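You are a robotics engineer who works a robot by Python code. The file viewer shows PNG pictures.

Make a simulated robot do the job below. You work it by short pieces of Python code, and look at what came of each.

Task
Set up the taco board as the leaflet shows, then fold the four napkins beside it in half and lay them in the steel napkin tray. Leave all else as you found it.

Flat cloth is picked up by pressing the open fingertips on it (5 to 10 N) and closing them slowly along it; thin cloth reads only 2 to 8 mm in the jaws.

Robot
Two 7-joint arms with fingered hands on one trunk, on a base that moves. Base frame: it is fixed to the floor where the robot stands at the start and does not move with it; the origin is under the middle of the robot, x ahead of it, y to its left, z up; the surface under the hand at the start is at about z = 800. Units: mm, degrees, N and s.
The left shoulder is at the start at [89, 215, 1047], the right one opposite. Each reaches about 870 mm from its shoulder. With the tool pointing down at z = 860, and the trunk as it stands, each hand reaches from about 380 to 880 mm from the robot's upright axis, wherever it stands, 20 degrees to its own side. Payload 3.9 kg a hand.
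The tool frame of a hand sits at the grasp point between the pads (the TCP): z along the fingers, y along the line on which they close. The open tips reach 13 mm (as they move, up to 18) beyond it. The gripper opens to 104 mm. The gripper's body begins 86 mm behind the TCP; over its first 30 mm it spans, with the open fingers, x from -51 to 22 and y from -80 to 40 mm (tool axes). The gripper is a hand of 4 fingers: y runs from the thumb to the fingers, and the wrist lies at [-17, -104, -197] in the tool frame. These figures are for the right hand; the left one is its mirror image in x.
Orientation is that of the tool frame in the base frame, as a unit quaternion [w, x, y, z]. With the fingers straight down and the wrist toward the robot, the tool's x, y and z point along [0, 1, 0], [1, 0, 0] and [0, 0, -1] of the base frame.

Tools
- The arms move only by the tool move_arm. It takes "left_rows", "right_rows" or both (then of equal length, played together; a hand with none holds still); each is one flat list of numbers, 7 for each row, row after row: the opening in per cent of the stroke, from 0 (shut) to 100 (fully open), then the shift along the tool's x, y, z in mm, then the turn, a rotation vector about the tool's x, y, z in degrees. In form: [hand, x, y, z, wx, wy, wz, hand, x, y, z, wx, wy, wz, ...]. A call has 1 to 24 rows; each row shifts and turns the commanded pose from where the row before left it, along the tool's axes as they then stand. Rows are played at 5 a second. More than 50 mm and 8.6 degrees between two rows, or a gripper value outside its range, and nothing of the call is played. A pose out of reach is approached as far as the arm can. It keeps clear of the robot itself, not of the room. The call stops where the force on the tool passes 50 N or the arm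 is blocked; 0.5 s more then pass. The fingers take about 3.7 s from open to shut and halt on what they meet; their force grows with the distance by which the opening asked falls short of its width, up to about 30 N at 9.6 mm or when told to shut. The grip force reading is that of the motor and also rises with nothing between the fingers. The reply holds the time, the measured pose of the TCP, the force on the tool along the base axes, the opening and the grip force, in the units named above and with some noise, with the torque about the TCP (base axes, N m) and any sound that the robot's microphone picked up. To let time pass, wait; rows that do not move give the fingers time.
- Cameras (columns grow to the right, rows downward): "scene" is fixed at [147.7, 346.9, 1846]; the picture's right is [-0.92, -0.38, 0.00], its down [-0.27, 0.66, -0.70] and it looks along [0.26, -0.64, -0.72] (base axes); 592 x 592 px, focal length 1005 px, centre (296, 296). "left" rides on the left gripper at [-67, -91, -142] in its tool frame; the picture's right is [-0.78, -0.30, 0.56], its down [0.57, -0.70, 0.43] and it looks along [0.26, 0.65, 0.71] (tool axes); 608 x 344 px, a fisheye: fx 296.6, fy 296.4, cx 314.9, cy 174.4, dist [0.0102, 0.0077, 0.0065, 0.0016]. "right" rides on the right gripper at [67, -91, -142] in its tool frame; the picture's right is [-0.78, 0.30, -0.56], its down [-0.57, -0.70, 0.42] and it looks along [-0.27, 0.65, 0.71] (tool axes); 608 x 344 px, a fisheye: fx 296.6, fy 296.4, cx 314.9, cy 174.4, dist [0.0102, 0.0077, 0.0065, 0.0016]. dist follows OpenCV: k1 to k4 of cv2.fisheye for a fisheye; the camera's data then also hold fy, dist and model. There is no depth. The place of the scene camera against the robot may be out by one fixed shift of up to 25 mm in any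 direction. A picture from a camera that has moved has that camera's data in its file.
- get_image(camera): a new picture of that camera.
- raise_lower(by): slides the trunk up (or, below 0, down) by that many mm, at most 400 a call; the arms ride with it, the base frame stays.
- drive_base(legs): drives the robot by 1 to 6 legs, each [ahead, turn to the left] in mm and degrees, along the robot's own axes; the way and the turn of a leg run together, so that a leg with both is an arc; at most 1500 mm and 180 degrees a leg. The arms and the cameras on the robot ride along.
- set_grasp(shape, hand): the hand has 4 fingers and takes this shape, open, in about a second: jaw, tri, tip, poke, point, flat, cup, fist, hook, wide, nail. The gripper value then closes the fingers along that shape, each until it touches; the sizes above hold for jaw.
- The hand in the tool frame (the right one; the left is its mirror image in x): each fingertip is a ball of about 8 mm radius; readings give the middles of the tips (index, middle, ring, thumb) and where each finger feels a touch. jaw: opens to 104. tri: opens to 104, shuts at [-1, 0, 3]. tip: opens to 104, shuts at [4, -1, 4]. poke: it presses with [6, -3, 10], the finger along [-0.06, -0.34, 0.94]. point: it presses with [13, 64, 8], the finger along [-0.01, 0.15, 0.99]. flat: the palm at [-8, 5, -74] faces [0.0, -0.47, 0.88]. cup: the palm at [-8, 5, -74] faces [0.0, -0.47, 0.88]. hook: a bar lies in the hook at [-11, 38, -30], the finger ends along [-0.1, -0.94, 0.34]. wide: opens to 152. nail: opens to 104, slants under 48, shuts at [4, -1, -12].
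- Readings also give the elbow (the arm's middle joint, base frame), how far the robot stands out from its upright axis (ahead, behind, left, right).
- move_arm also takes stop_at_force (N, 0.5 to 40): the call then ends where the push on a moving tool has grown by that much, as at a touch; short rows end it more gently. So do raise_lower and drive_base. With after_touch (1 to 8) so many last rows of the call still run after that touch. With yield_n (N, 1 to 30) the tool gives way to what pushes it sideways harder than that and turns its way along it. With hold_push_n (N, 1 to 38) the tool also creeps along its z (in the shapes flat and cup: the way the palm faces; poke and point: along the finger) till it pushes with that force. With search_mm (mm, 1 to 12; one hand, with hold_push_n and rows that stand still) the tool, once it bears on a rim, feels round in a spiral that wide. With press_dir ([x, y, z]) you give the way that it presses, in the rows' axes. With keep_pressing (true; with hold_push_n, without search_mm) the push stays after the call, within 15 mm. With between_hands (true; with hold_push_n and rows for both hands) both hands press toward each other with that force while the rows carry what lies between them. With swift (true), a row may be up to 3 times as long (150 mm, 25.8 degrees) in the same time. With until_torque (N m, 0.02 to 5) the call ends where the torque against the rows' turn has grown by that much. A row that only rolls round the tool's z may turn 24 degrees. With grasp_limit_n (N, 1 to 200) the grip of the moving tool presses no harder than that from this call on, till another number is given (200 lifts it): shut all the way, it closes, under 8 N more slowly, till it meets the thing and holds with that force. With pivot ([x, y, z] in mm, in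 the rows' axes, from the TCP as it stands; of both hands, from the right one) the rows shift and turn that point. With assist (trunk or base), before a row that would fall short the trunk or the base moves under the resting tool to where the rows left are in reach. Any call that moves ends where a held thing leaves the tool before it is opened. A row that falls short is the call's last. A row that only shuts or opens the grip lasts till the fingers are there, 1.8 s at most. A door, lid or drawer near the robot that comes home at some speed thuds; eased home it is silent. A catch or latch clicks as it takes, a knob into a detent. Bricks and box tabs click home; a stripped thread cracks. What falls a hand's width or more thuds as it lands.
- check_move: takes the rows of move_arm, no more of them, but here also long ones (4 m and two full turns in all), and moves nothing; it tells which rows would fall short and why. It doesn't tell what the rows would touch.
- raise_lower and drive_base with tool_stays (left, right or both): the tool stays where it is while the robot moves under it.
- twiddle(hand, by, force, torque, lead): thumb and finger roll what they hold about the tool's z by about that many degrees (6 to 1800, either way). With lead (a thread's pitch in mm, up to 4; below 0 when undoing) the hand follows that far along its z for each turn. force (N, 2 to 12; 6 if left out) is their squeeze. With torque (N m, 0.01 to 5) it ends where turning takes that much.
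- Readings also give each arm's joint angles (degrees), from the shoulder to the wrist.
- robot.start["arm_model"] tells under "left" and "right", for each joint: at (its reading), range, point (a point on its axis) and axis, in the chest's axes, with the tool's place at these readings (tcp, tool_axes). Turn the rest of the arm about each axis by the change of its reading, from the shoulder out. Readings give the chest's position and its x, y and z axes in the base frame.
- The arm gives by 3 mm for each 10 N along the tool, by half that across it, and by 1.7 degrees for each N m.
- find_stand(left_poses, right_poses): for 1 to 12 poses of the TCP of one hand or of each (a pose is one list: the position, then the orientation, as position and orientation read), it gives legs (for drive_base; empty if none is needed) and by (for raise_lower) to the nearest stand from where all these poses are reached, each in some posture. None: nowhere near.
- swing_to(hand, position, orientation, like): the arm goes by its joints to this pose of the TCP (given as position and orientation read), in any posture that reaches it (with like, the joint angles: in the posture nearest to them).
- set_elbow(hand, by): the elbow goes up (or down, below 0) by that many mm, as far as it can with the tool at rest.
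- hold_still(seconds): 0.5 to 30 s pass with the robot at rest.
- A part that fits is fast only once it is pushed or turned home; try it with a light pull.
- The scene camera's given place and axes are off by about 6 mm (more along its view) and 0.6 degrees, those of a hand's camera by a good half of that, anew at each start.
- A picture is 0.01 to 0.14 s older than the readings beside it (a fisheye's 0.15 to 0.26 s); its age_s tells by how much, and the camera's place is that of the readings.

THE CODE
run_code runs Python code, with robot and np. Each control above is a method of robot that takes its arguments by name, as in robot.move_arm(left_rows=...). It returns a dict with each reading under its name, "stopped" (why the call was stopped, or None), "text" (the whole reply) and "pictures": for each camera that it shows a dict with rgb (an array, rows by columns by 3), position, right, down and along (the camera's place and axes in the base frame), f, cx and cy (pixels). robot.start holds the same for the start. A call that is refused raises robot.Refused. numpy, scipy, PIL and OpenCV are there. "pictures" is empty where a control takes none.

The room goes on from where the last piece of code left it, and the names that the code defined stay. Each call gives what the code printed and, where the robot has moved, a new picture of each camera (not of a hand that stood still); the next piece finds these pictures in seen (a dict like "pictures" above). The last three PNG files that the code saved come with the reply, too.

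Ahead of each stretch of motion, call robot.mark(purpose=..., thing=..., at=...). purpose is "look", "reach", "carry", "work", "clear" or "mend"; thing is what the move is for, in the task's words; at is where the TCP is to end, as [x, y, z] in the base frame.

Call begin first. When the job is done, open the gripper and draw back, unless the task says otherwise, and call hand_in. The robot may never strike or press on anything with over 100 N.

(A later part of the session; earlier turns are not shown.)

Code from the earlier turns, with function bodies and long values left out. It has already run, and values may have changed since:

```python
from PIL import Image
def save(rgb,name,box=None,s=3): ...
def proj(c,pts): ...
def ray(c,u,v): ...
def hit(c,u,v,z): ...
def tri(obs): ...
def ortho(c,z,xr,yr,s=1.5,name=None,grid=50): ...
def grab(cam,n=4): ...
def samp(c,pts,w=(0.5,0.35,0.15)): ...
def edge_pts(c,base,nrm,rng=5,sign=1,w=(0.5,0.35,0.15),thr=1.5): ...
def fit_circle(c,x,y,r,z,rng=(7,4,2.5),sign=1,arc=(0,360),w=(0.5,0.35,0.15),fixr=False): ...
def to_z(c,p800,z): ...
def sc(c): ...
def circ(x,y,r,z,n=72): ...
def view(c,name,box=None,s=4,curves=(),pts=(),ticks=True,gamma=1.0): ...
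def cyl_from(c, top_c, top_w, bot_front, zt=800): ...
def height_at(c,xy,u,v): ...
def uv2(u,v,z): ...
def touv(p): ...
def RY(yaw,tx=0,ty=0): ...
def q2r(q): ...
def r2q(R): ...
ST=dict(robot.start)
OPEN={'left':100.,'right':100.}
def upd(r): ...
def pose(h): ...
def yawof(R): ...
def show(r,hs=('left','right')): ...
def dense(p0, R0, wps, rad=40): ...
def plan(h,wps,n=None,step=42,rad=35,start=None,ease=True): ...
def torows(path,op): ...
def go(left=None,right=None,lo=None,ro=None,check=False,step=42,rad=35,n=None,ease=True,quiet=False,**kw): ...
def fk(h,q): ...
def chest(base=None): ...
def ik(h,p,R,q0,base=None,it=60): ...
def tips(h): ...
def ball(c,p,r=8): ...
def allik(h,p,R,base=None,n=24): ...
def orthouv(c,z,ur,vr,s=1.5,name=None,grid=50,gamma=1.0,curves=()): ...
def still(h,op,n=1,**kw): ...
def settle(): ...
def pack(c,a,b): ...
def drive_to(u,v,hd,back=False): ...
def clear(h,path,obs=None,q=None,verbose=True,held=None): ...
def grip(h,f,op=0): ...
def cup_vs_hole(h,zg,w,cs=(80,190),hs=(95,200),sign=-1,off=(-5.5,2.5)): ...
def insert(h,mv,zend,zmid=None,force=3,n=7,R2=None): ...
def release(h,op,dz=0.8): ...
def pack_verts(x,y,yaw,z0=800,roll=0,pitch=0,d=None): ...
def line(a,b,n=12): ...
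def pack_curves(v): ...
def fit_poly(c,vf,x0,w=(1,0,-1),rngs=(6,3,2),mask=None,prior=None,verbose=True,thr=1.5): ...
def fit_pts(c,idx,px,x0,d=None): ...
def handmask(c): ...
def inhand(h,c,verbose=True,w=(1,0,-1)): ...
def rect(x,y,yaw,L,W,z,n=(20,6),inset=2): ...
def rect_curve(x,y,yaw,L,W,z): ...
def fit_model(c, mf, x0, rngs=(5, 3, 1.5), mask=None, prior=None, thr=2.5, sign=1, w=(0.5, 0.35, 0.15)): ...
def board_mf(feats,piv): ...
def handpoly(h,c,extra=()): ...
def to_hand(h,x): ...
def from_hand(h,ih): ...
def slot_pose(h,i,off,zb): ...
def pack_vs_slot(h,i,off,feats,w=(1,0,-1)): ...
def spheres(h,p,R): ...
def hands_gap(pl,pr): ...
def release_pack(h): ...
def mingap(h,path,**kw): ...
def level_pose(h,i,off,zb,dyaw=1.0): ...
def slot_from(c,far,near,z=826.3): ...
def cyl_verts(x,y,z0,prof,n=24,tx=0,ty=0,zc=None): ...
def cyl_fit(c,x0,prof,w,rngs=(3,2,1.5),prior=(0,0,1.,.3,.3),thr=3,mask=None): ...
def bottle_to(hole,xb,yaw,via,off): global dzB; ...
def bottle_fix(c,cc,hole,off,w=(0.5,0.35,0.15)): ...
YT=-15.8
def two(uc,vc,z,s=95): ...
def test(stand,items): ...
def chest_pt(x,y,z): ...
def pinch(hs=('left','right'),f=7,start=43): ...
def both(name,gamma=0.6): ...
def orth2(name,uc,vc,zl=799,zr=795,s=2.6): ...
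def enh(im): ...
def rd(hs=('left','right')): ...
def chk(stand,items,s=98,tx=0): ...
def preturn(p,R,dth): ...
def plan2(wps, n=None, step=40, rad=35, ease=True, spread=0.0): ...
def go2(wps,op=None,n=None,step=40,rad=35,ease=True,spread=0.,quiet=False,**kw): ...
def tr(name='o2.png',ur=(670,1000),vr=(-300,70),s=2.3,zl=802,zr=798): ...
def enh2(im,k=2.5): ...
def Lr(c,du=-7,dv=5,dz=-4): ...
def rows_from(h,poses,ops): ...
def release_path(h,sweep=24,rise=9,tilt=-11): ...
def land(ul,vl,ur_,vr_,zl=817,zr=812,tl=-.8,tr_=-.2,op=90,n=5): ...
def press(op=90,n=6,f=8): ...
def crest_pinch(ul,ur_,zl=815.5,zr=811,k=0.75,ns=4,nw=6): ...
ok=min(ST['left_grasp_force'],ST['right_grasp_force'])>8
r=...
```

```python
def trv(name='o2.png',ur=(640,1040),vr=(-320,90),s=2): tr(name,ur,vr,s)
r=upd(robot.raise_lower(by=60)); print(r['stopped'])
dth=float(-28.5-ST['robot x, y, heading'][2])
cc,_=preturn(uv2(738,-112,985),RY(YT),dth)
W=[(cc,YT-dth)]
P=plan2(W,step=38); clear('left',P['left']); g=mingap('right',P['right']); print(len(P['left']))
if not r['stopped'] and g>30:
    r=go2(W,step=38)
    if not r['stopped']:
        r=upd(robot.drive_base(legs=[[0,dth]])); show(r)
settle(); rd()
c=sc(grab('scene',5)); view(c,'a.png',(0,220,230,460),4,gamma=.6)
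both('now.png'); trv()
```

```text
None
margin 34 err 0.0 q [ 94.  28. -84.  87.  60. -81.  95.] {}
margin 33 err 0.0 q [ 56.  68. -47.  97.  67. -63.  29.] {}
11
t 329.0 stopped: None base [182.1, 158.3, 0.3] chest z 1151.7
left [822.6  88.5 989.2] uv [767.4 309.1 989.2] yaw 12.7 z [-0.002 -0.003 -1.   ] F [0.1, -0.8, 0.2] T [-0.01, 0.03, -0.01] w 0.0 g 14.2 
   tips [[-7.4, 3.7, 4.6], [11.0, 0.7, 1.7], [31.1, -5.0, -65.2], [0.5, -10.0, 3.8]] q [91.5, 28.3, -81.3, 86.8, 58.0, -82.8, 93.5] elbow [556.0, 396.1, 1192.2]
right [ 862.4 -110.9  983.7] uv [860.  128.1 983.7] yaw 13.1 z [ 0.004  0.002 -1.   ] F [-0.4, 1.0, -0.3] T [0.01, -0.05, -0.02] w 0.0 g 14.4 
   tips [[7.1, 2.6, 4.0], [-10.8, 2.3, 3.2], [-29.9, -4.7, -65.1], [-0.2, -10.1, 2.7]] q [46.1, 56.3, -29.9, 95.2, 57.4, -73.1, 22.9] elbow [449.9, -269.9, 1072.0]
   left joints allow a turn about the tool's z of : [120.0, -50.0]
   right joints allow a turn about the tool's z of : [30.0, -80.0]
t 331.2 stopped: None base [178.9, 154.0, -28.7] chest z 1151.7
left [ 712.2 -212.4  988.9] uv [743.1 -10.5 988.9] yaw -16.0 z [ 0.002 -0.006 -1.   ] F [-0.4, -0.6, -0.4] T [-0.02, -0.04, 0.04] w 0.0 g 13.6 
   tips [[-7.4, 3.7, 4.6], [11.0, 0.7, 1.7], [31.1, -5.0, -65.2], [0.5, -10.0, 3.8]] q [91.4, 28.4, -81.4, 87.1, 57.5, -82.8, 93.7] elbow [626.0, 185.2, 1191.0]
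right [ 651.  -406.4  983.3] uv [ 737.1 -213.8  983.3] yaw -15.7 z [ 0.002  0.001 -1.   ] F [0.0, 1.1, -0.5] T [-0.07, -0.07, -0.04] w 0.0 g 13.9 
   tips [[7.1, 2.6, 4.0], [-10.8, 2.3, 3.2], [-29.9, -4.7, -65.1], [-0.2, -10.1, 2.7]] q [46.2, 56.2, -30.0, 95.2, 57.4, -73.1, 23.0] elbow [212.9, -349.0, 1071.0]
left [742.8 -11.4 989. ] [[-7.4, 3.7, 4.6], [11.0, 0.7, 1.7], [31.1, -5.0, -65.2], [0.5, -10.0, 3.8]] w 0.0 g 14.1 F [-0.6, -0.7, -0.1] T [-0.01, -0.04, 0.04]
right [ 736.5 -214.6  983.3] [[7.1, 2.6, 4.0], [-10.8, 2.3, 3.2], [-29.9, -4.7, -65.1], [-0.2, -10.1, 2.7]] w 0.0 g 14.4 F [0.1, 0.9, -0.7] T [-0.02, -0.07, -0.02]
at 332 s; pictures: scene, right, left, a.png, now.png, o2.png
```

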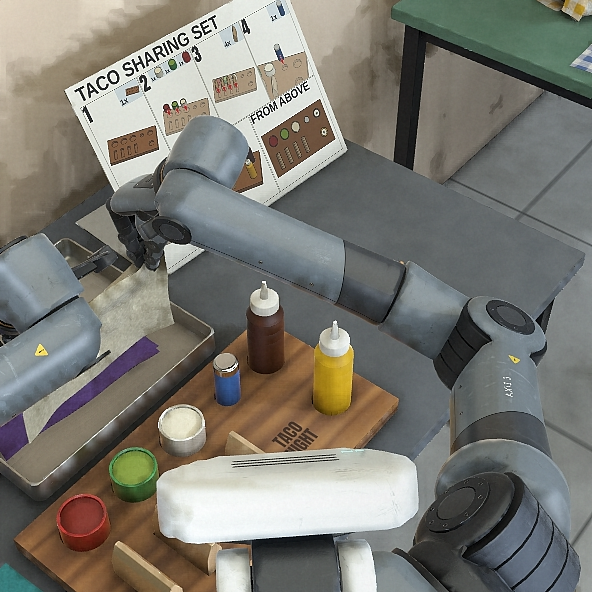

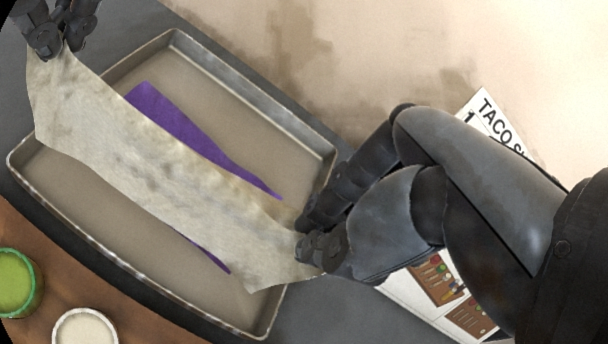

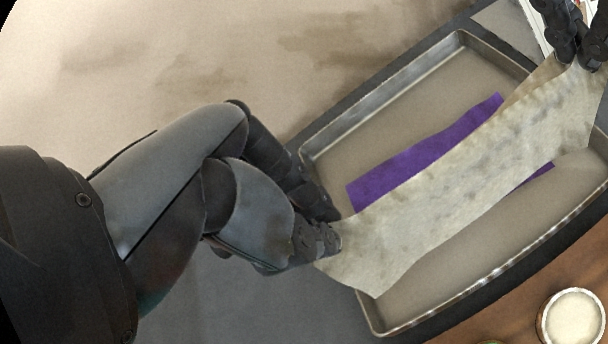

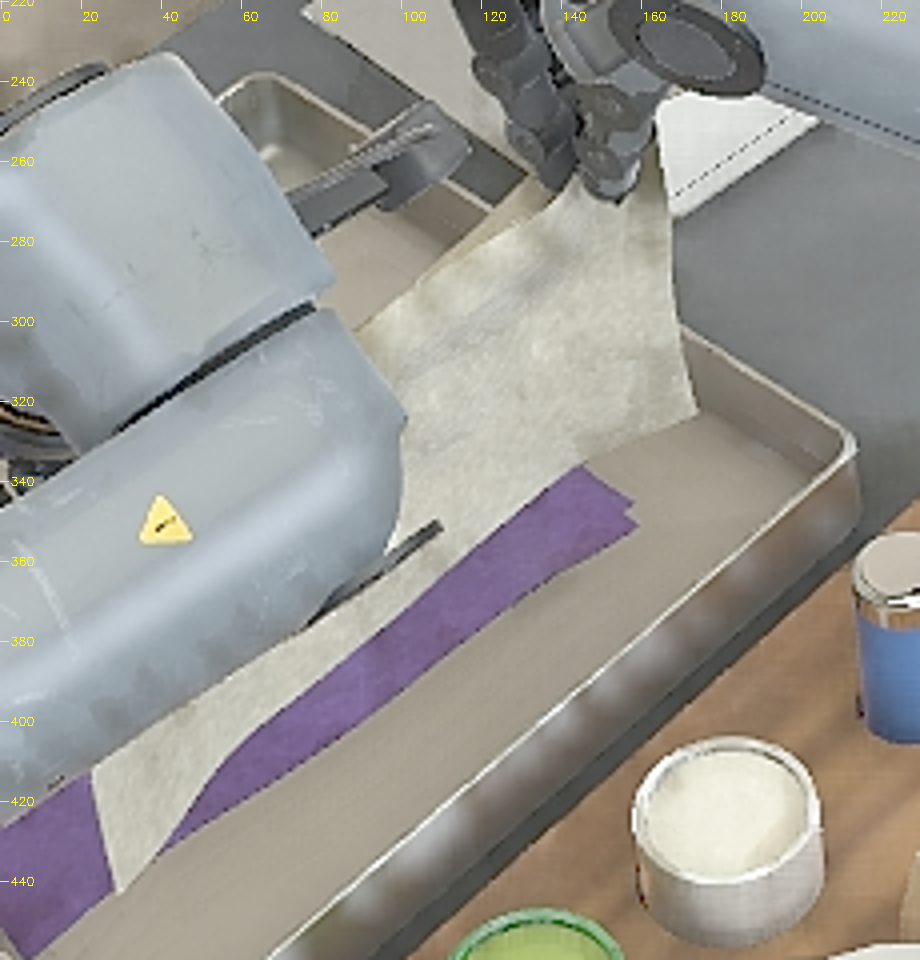

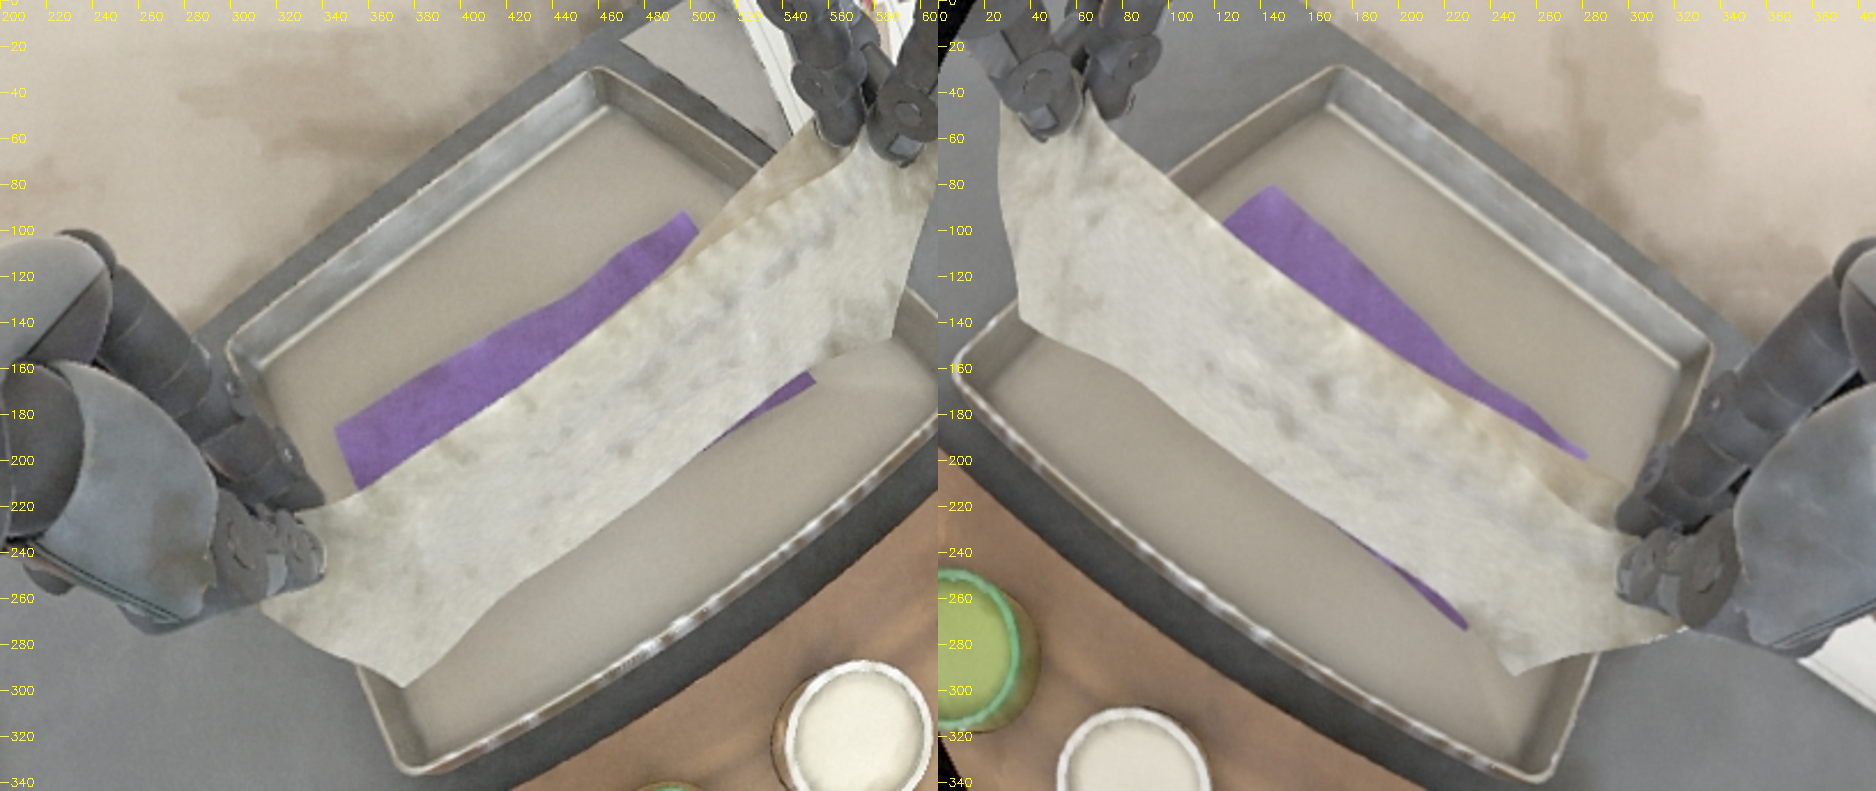

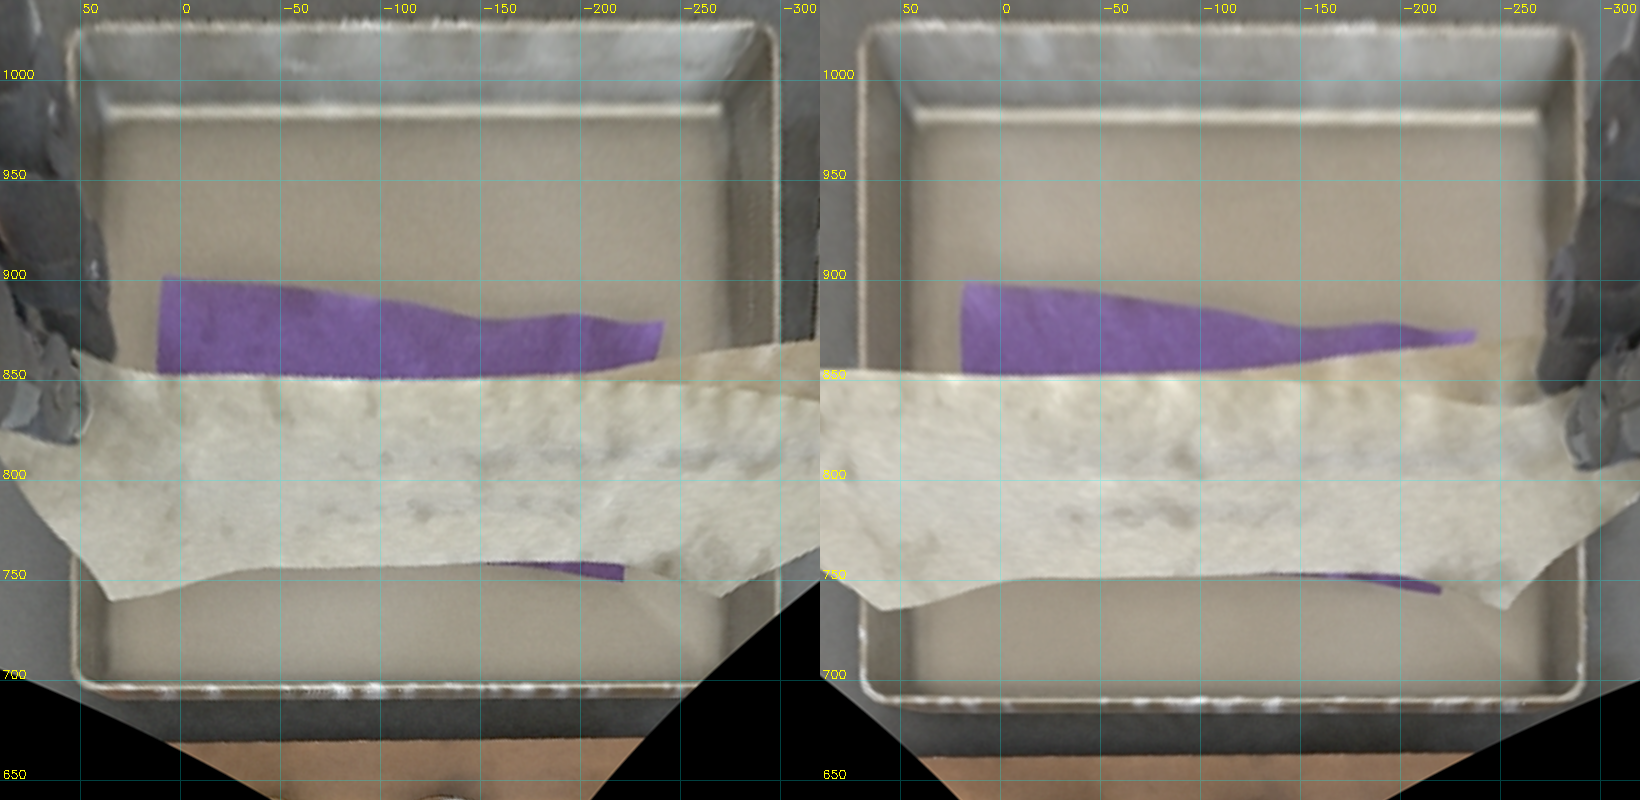

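```python
robot.mark(purpose='carry',thing='cream napkin',at=[float(x) for x in uv2(836,-213,828)])
W=[(uv2(733,-111,914),YT),(uv2(775,-111,892),YT),(uv2(812,-111,861),YT),(uv2(839,-111,831),YT)]
P=plan2(W,step=24,rad=15); clear('left',P['left']); g=mingap('right',P['right'])
if g>15:
    r=go2(W,step=24,rad=15)
settle(); rd()
c=sc(grab('scene',5)); orthouv(c,803,(670,1000),(-300,70),2.5,'b.png',gamma=.8)
both('now.png'); tr()
```

```text
margin 32 err 0.0 q [ 79.   9. -87.  45.  51. -61.  81.] {}
margin 43 err 0.0 q [ 57.  36. -48.  54.  56. -50.  12.] {'brown': (32, 'forearm'), 'browncap': (49, 'forearm'), 'yellow': (41, 'forearm')}
t 334.6 stopped: None base [178.8, 154.0, -28.7] chest z 1150.3
left [ 807.4 -238.1  834.4] uv [841.7  -9.3 834.4] yaw -16.0 z [-0.002 -0.001 -1.   ] F [-0.5, -0.7, 0.3] T [-0.01, -0.01, 0.02] w 0.0 g 14.7 
   tips [[-7.4, 3.7, 4.6], [11.0, 0.7, 1.7], [31.1, -5.0, -65.2], [0.5, -10.0, 3.8]] q [80.9, 9.8, -90.1, 46.9, 54.0, -59.7, 81.9] elbow [582.0, 125.9, 1105.1]
right [ 746.1 -432.   828.2] uv [ 835.5 -212.5  828.2] yaw -15.8 z [ 0.006 -0.001 -1.   ] F [-0.1, 1.5, -0.3] T [-0.07, -0.08, -0.04] w 0.0 g 14.1 
   tips [[7.1, 2.6, 4.0], [-10.8, 2.3, 3.2], [-29.9, -4.7, -65.1], [-0.2, -10.1, 2.7]] q [55.2, 33.9, -41.8, 53.7, 52.2, -51.9, 10.1] elbow [315.1, -286.9, 1041.0]
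   left joints allow a turn about the tool's z of : [50.0, -10.0]
   right joints allow a turn about the tool's z of : [20.0, -20.0]
left [841.8  -9.2 834.4] [[-7.4, 3.7, 4.6], [11.0, 0.7, 1.7], [31.1, -5.0, -65.2], [0.5, -10.0, 3.8]] w 0.0 g 13.9 F [-0.6, -0.7, 0.3] T [-0.01, -0.03, 0.03]
right [ 835.6 -212.4  828.2] [[7.1, 2.6, 4.0], [-10.8, 2.3, 3.2], [-29.9, -4.7, -65.1], [-0.2, -10.1, 2.7]] w 0.0 g 14.0 F [-0.2, 1.2, -0.4] T [-0.02, -0.09, -0.03]
at 335 s; pictures: scene, right, left, b.png, now.png, o2.png
```

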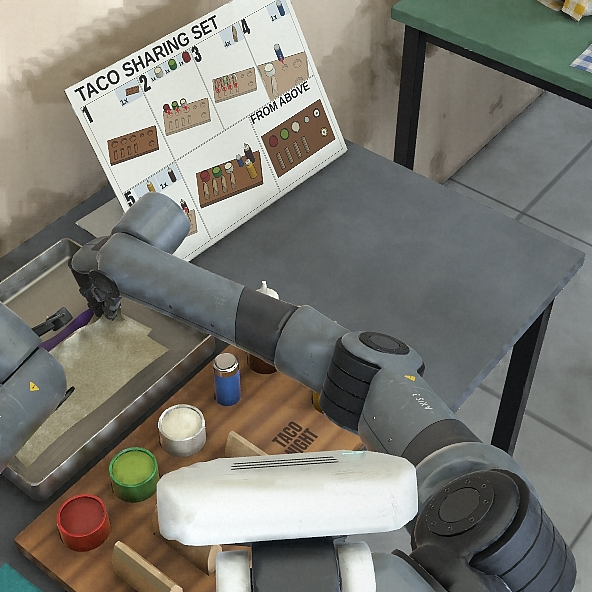

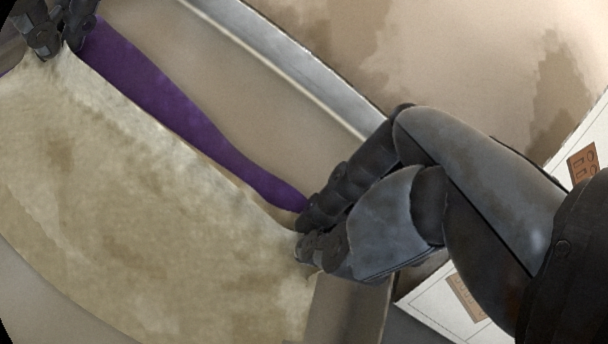

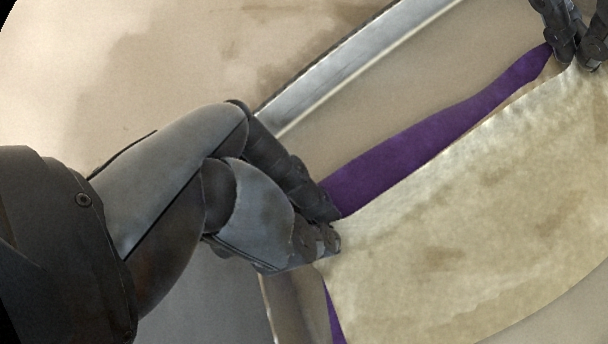

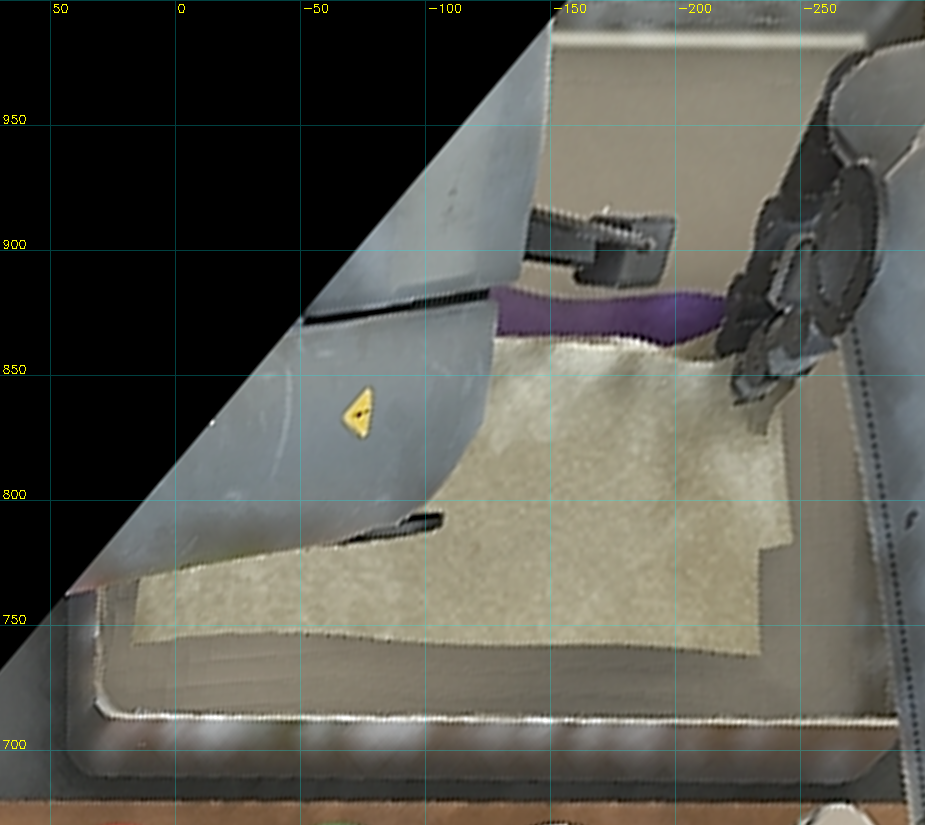

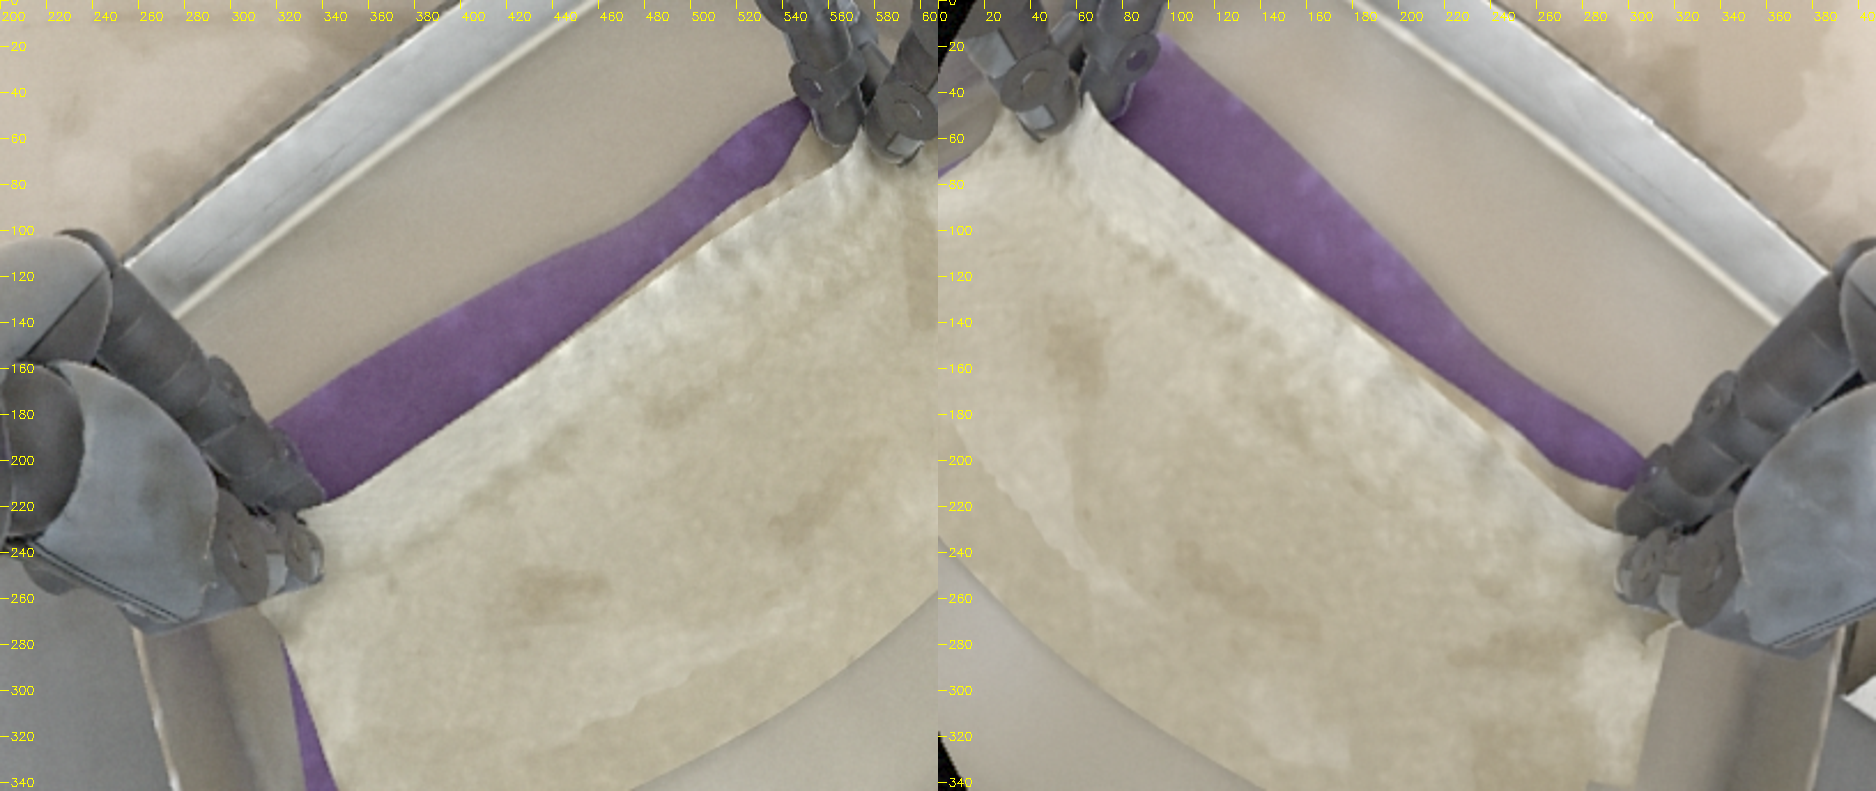

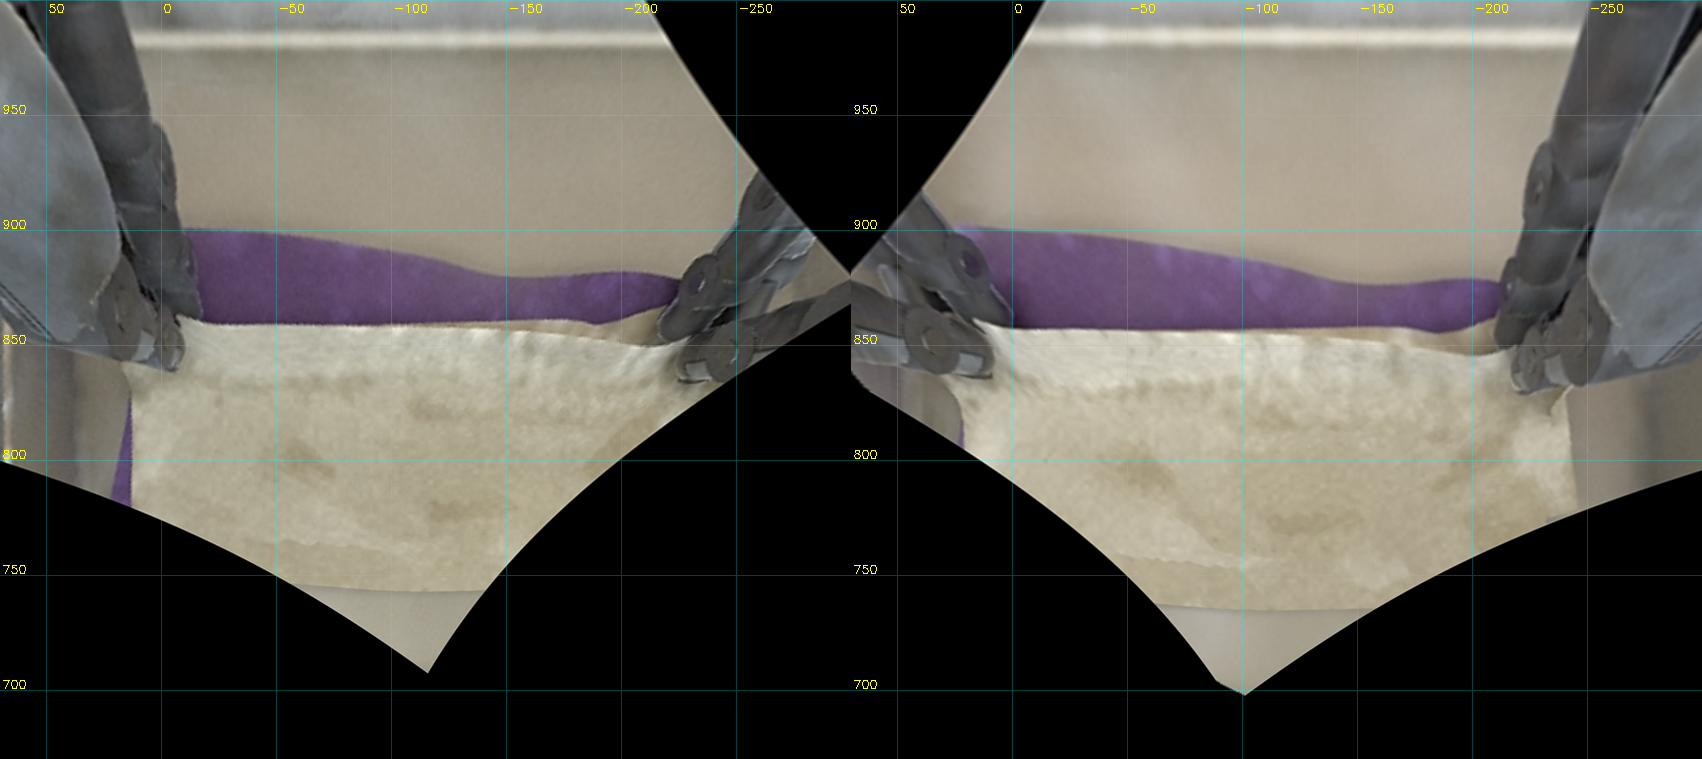

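```python
Lg,Rg,Sg=grab('left',8),grab('right',8),sc(grab('scene',8))
A=enh2(view(Lg,None,(500,10,608,130),8,gamma=.8),2); B=enh2(view(Rg,None,(240,185,360,305),8,gamma=.8),2)
Image.fromarray(np.hstack([A,B])).save('a.png')
A=enh2(view(Lg,None,(290,180,410,300),8,gamma=.8),2); B=enh2(view(Rg,None,(0,0,110,120),8,gamma=.8),2)
Image.fromarray(np.hstack([A,B])).save('b.png')
Image.fromarray(enh2(view(Sg,None,(60,275,190,375),10,gamma=.8),2)).save('c.png')
```

```text
at 335 s; pictures: a.png, b.png, c.png
```

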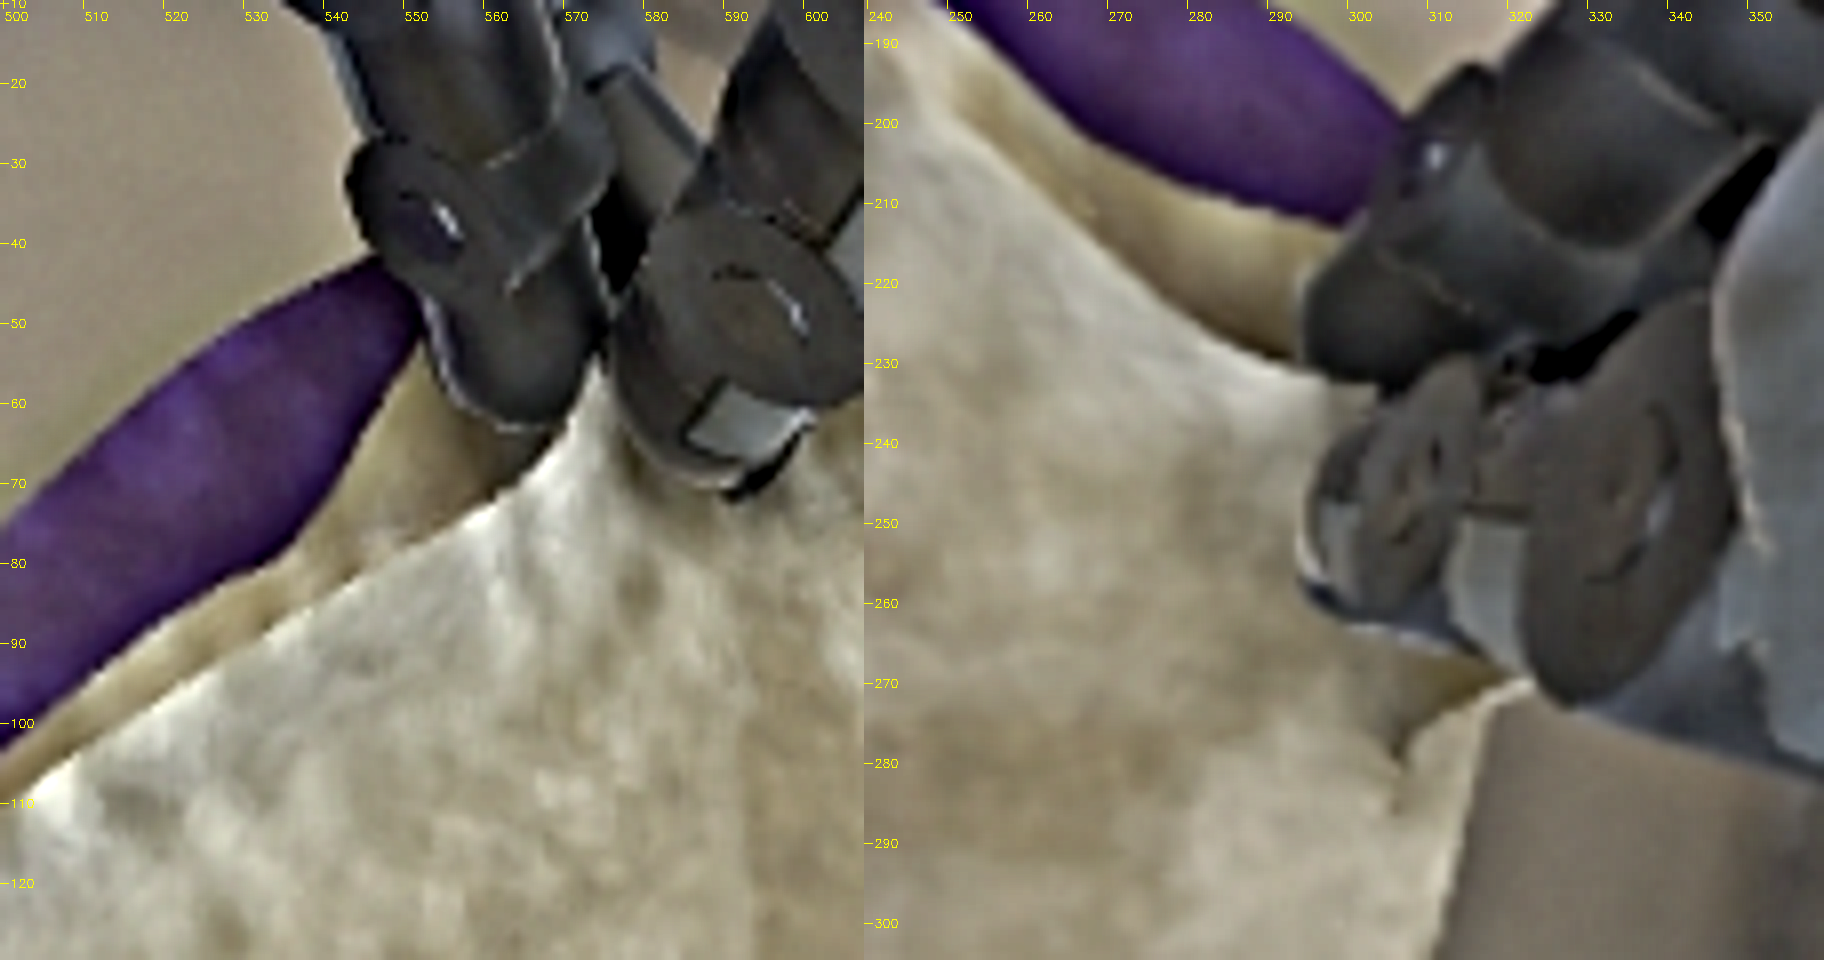

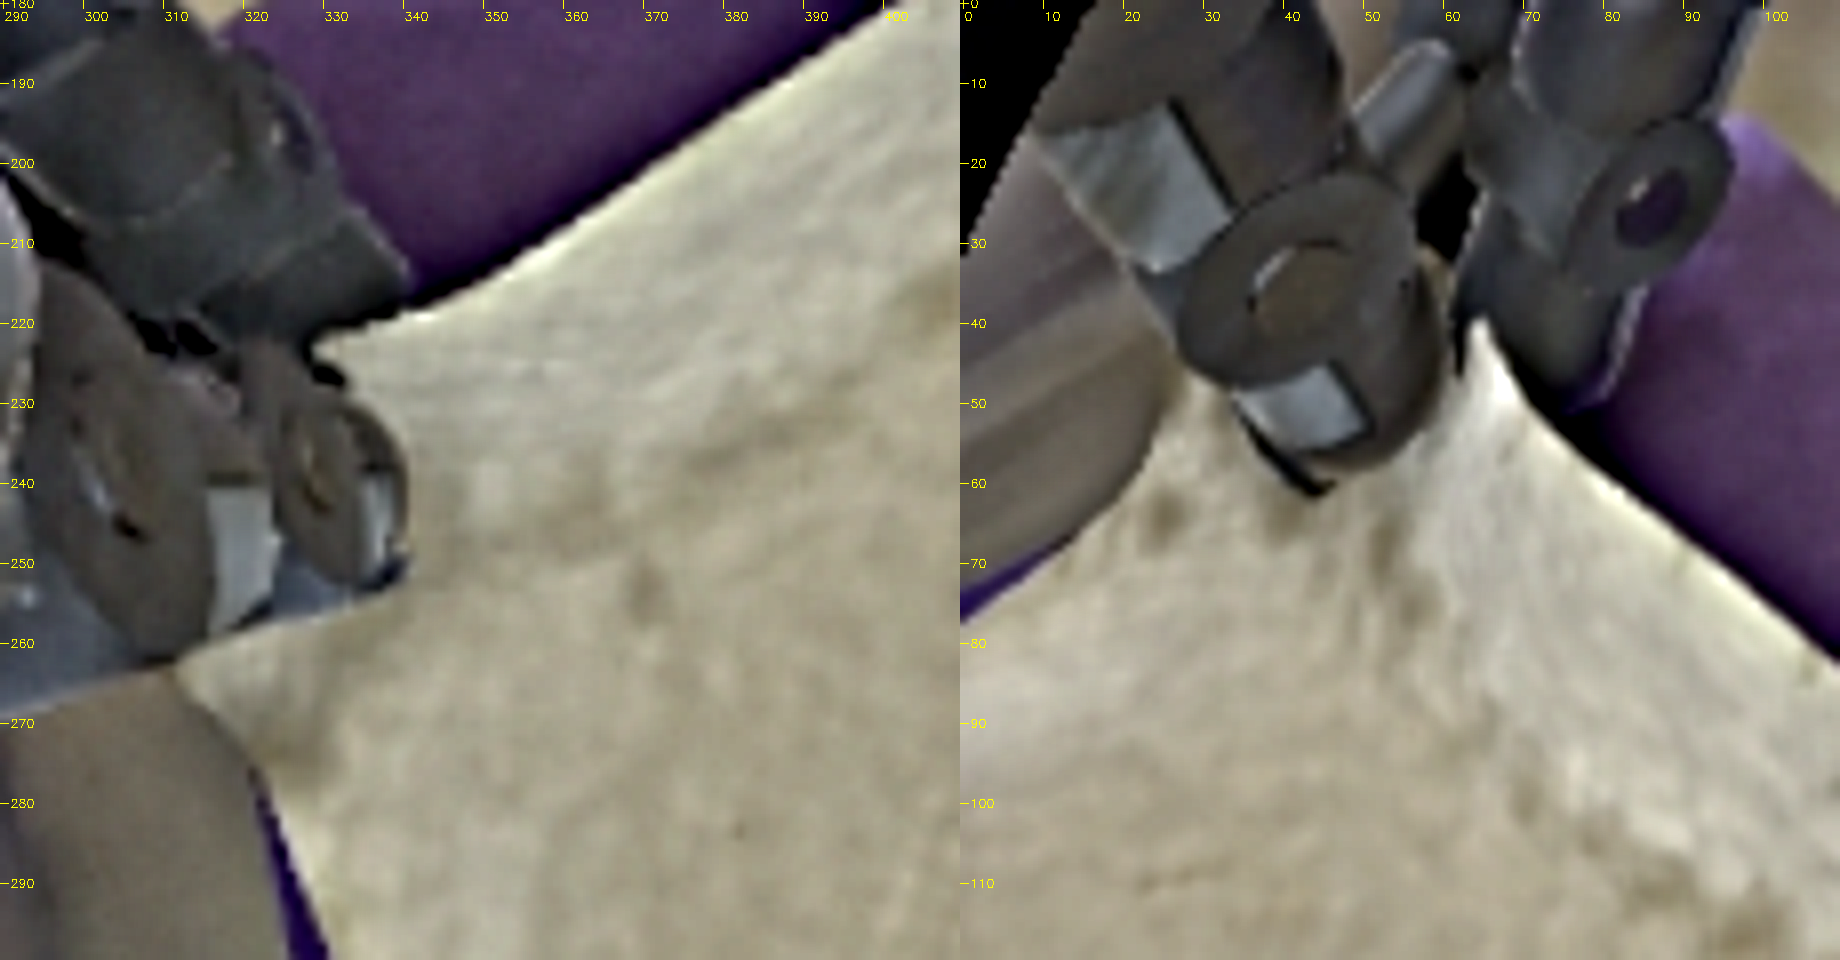

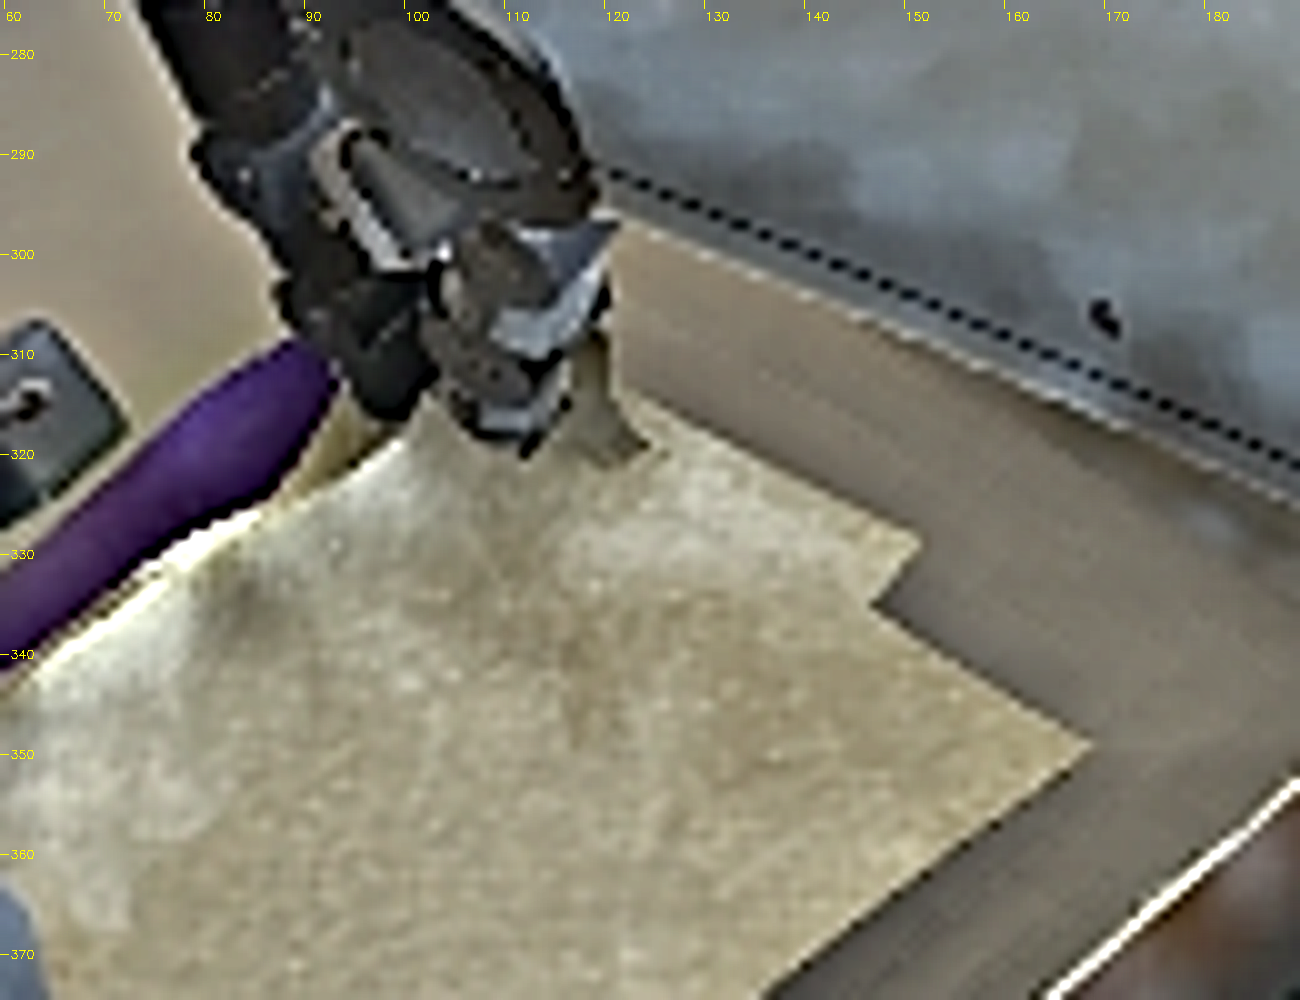

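```python
robot.mark(purpose='mend',thing='cream napkin',at=[float(x) for x in uv2(836,-212,828)])
r=still('right',42,1); print(r['stopped']); rd(('right',))
Lg,Rg,Sg=grab('left',8),grab('right',8),sc(grab('scene',8))
A=enh2(view(Lg,None,(500,10,608,130),8,gamma=.8),2); B=enh2(view(Rg,None,(240,185,360,305),8,gamma=.8),2)
Image.fromarray(np.hstack([A,B])).save('a.png')
Image.fromarray(enh2(view(Sg,None,(60,275,190,375),10,gamma=.8),2)).save('c.png'); tr()
```

```text
None
right [ 835.6 -212.8  828.1] [[9.6, 29.7, 4.1], [-11.0, 31.4, 4.2], [-29.6, -6.0, -55.0], [-0.1, -31.6, 2.9]] w 42.6 g 0.0 F [-0.4, 0.4, -0.4] T [-0.06, -0.1, -0.03]
at 336 s; pictures: scene, right, a.png, c.png, o2.png
```

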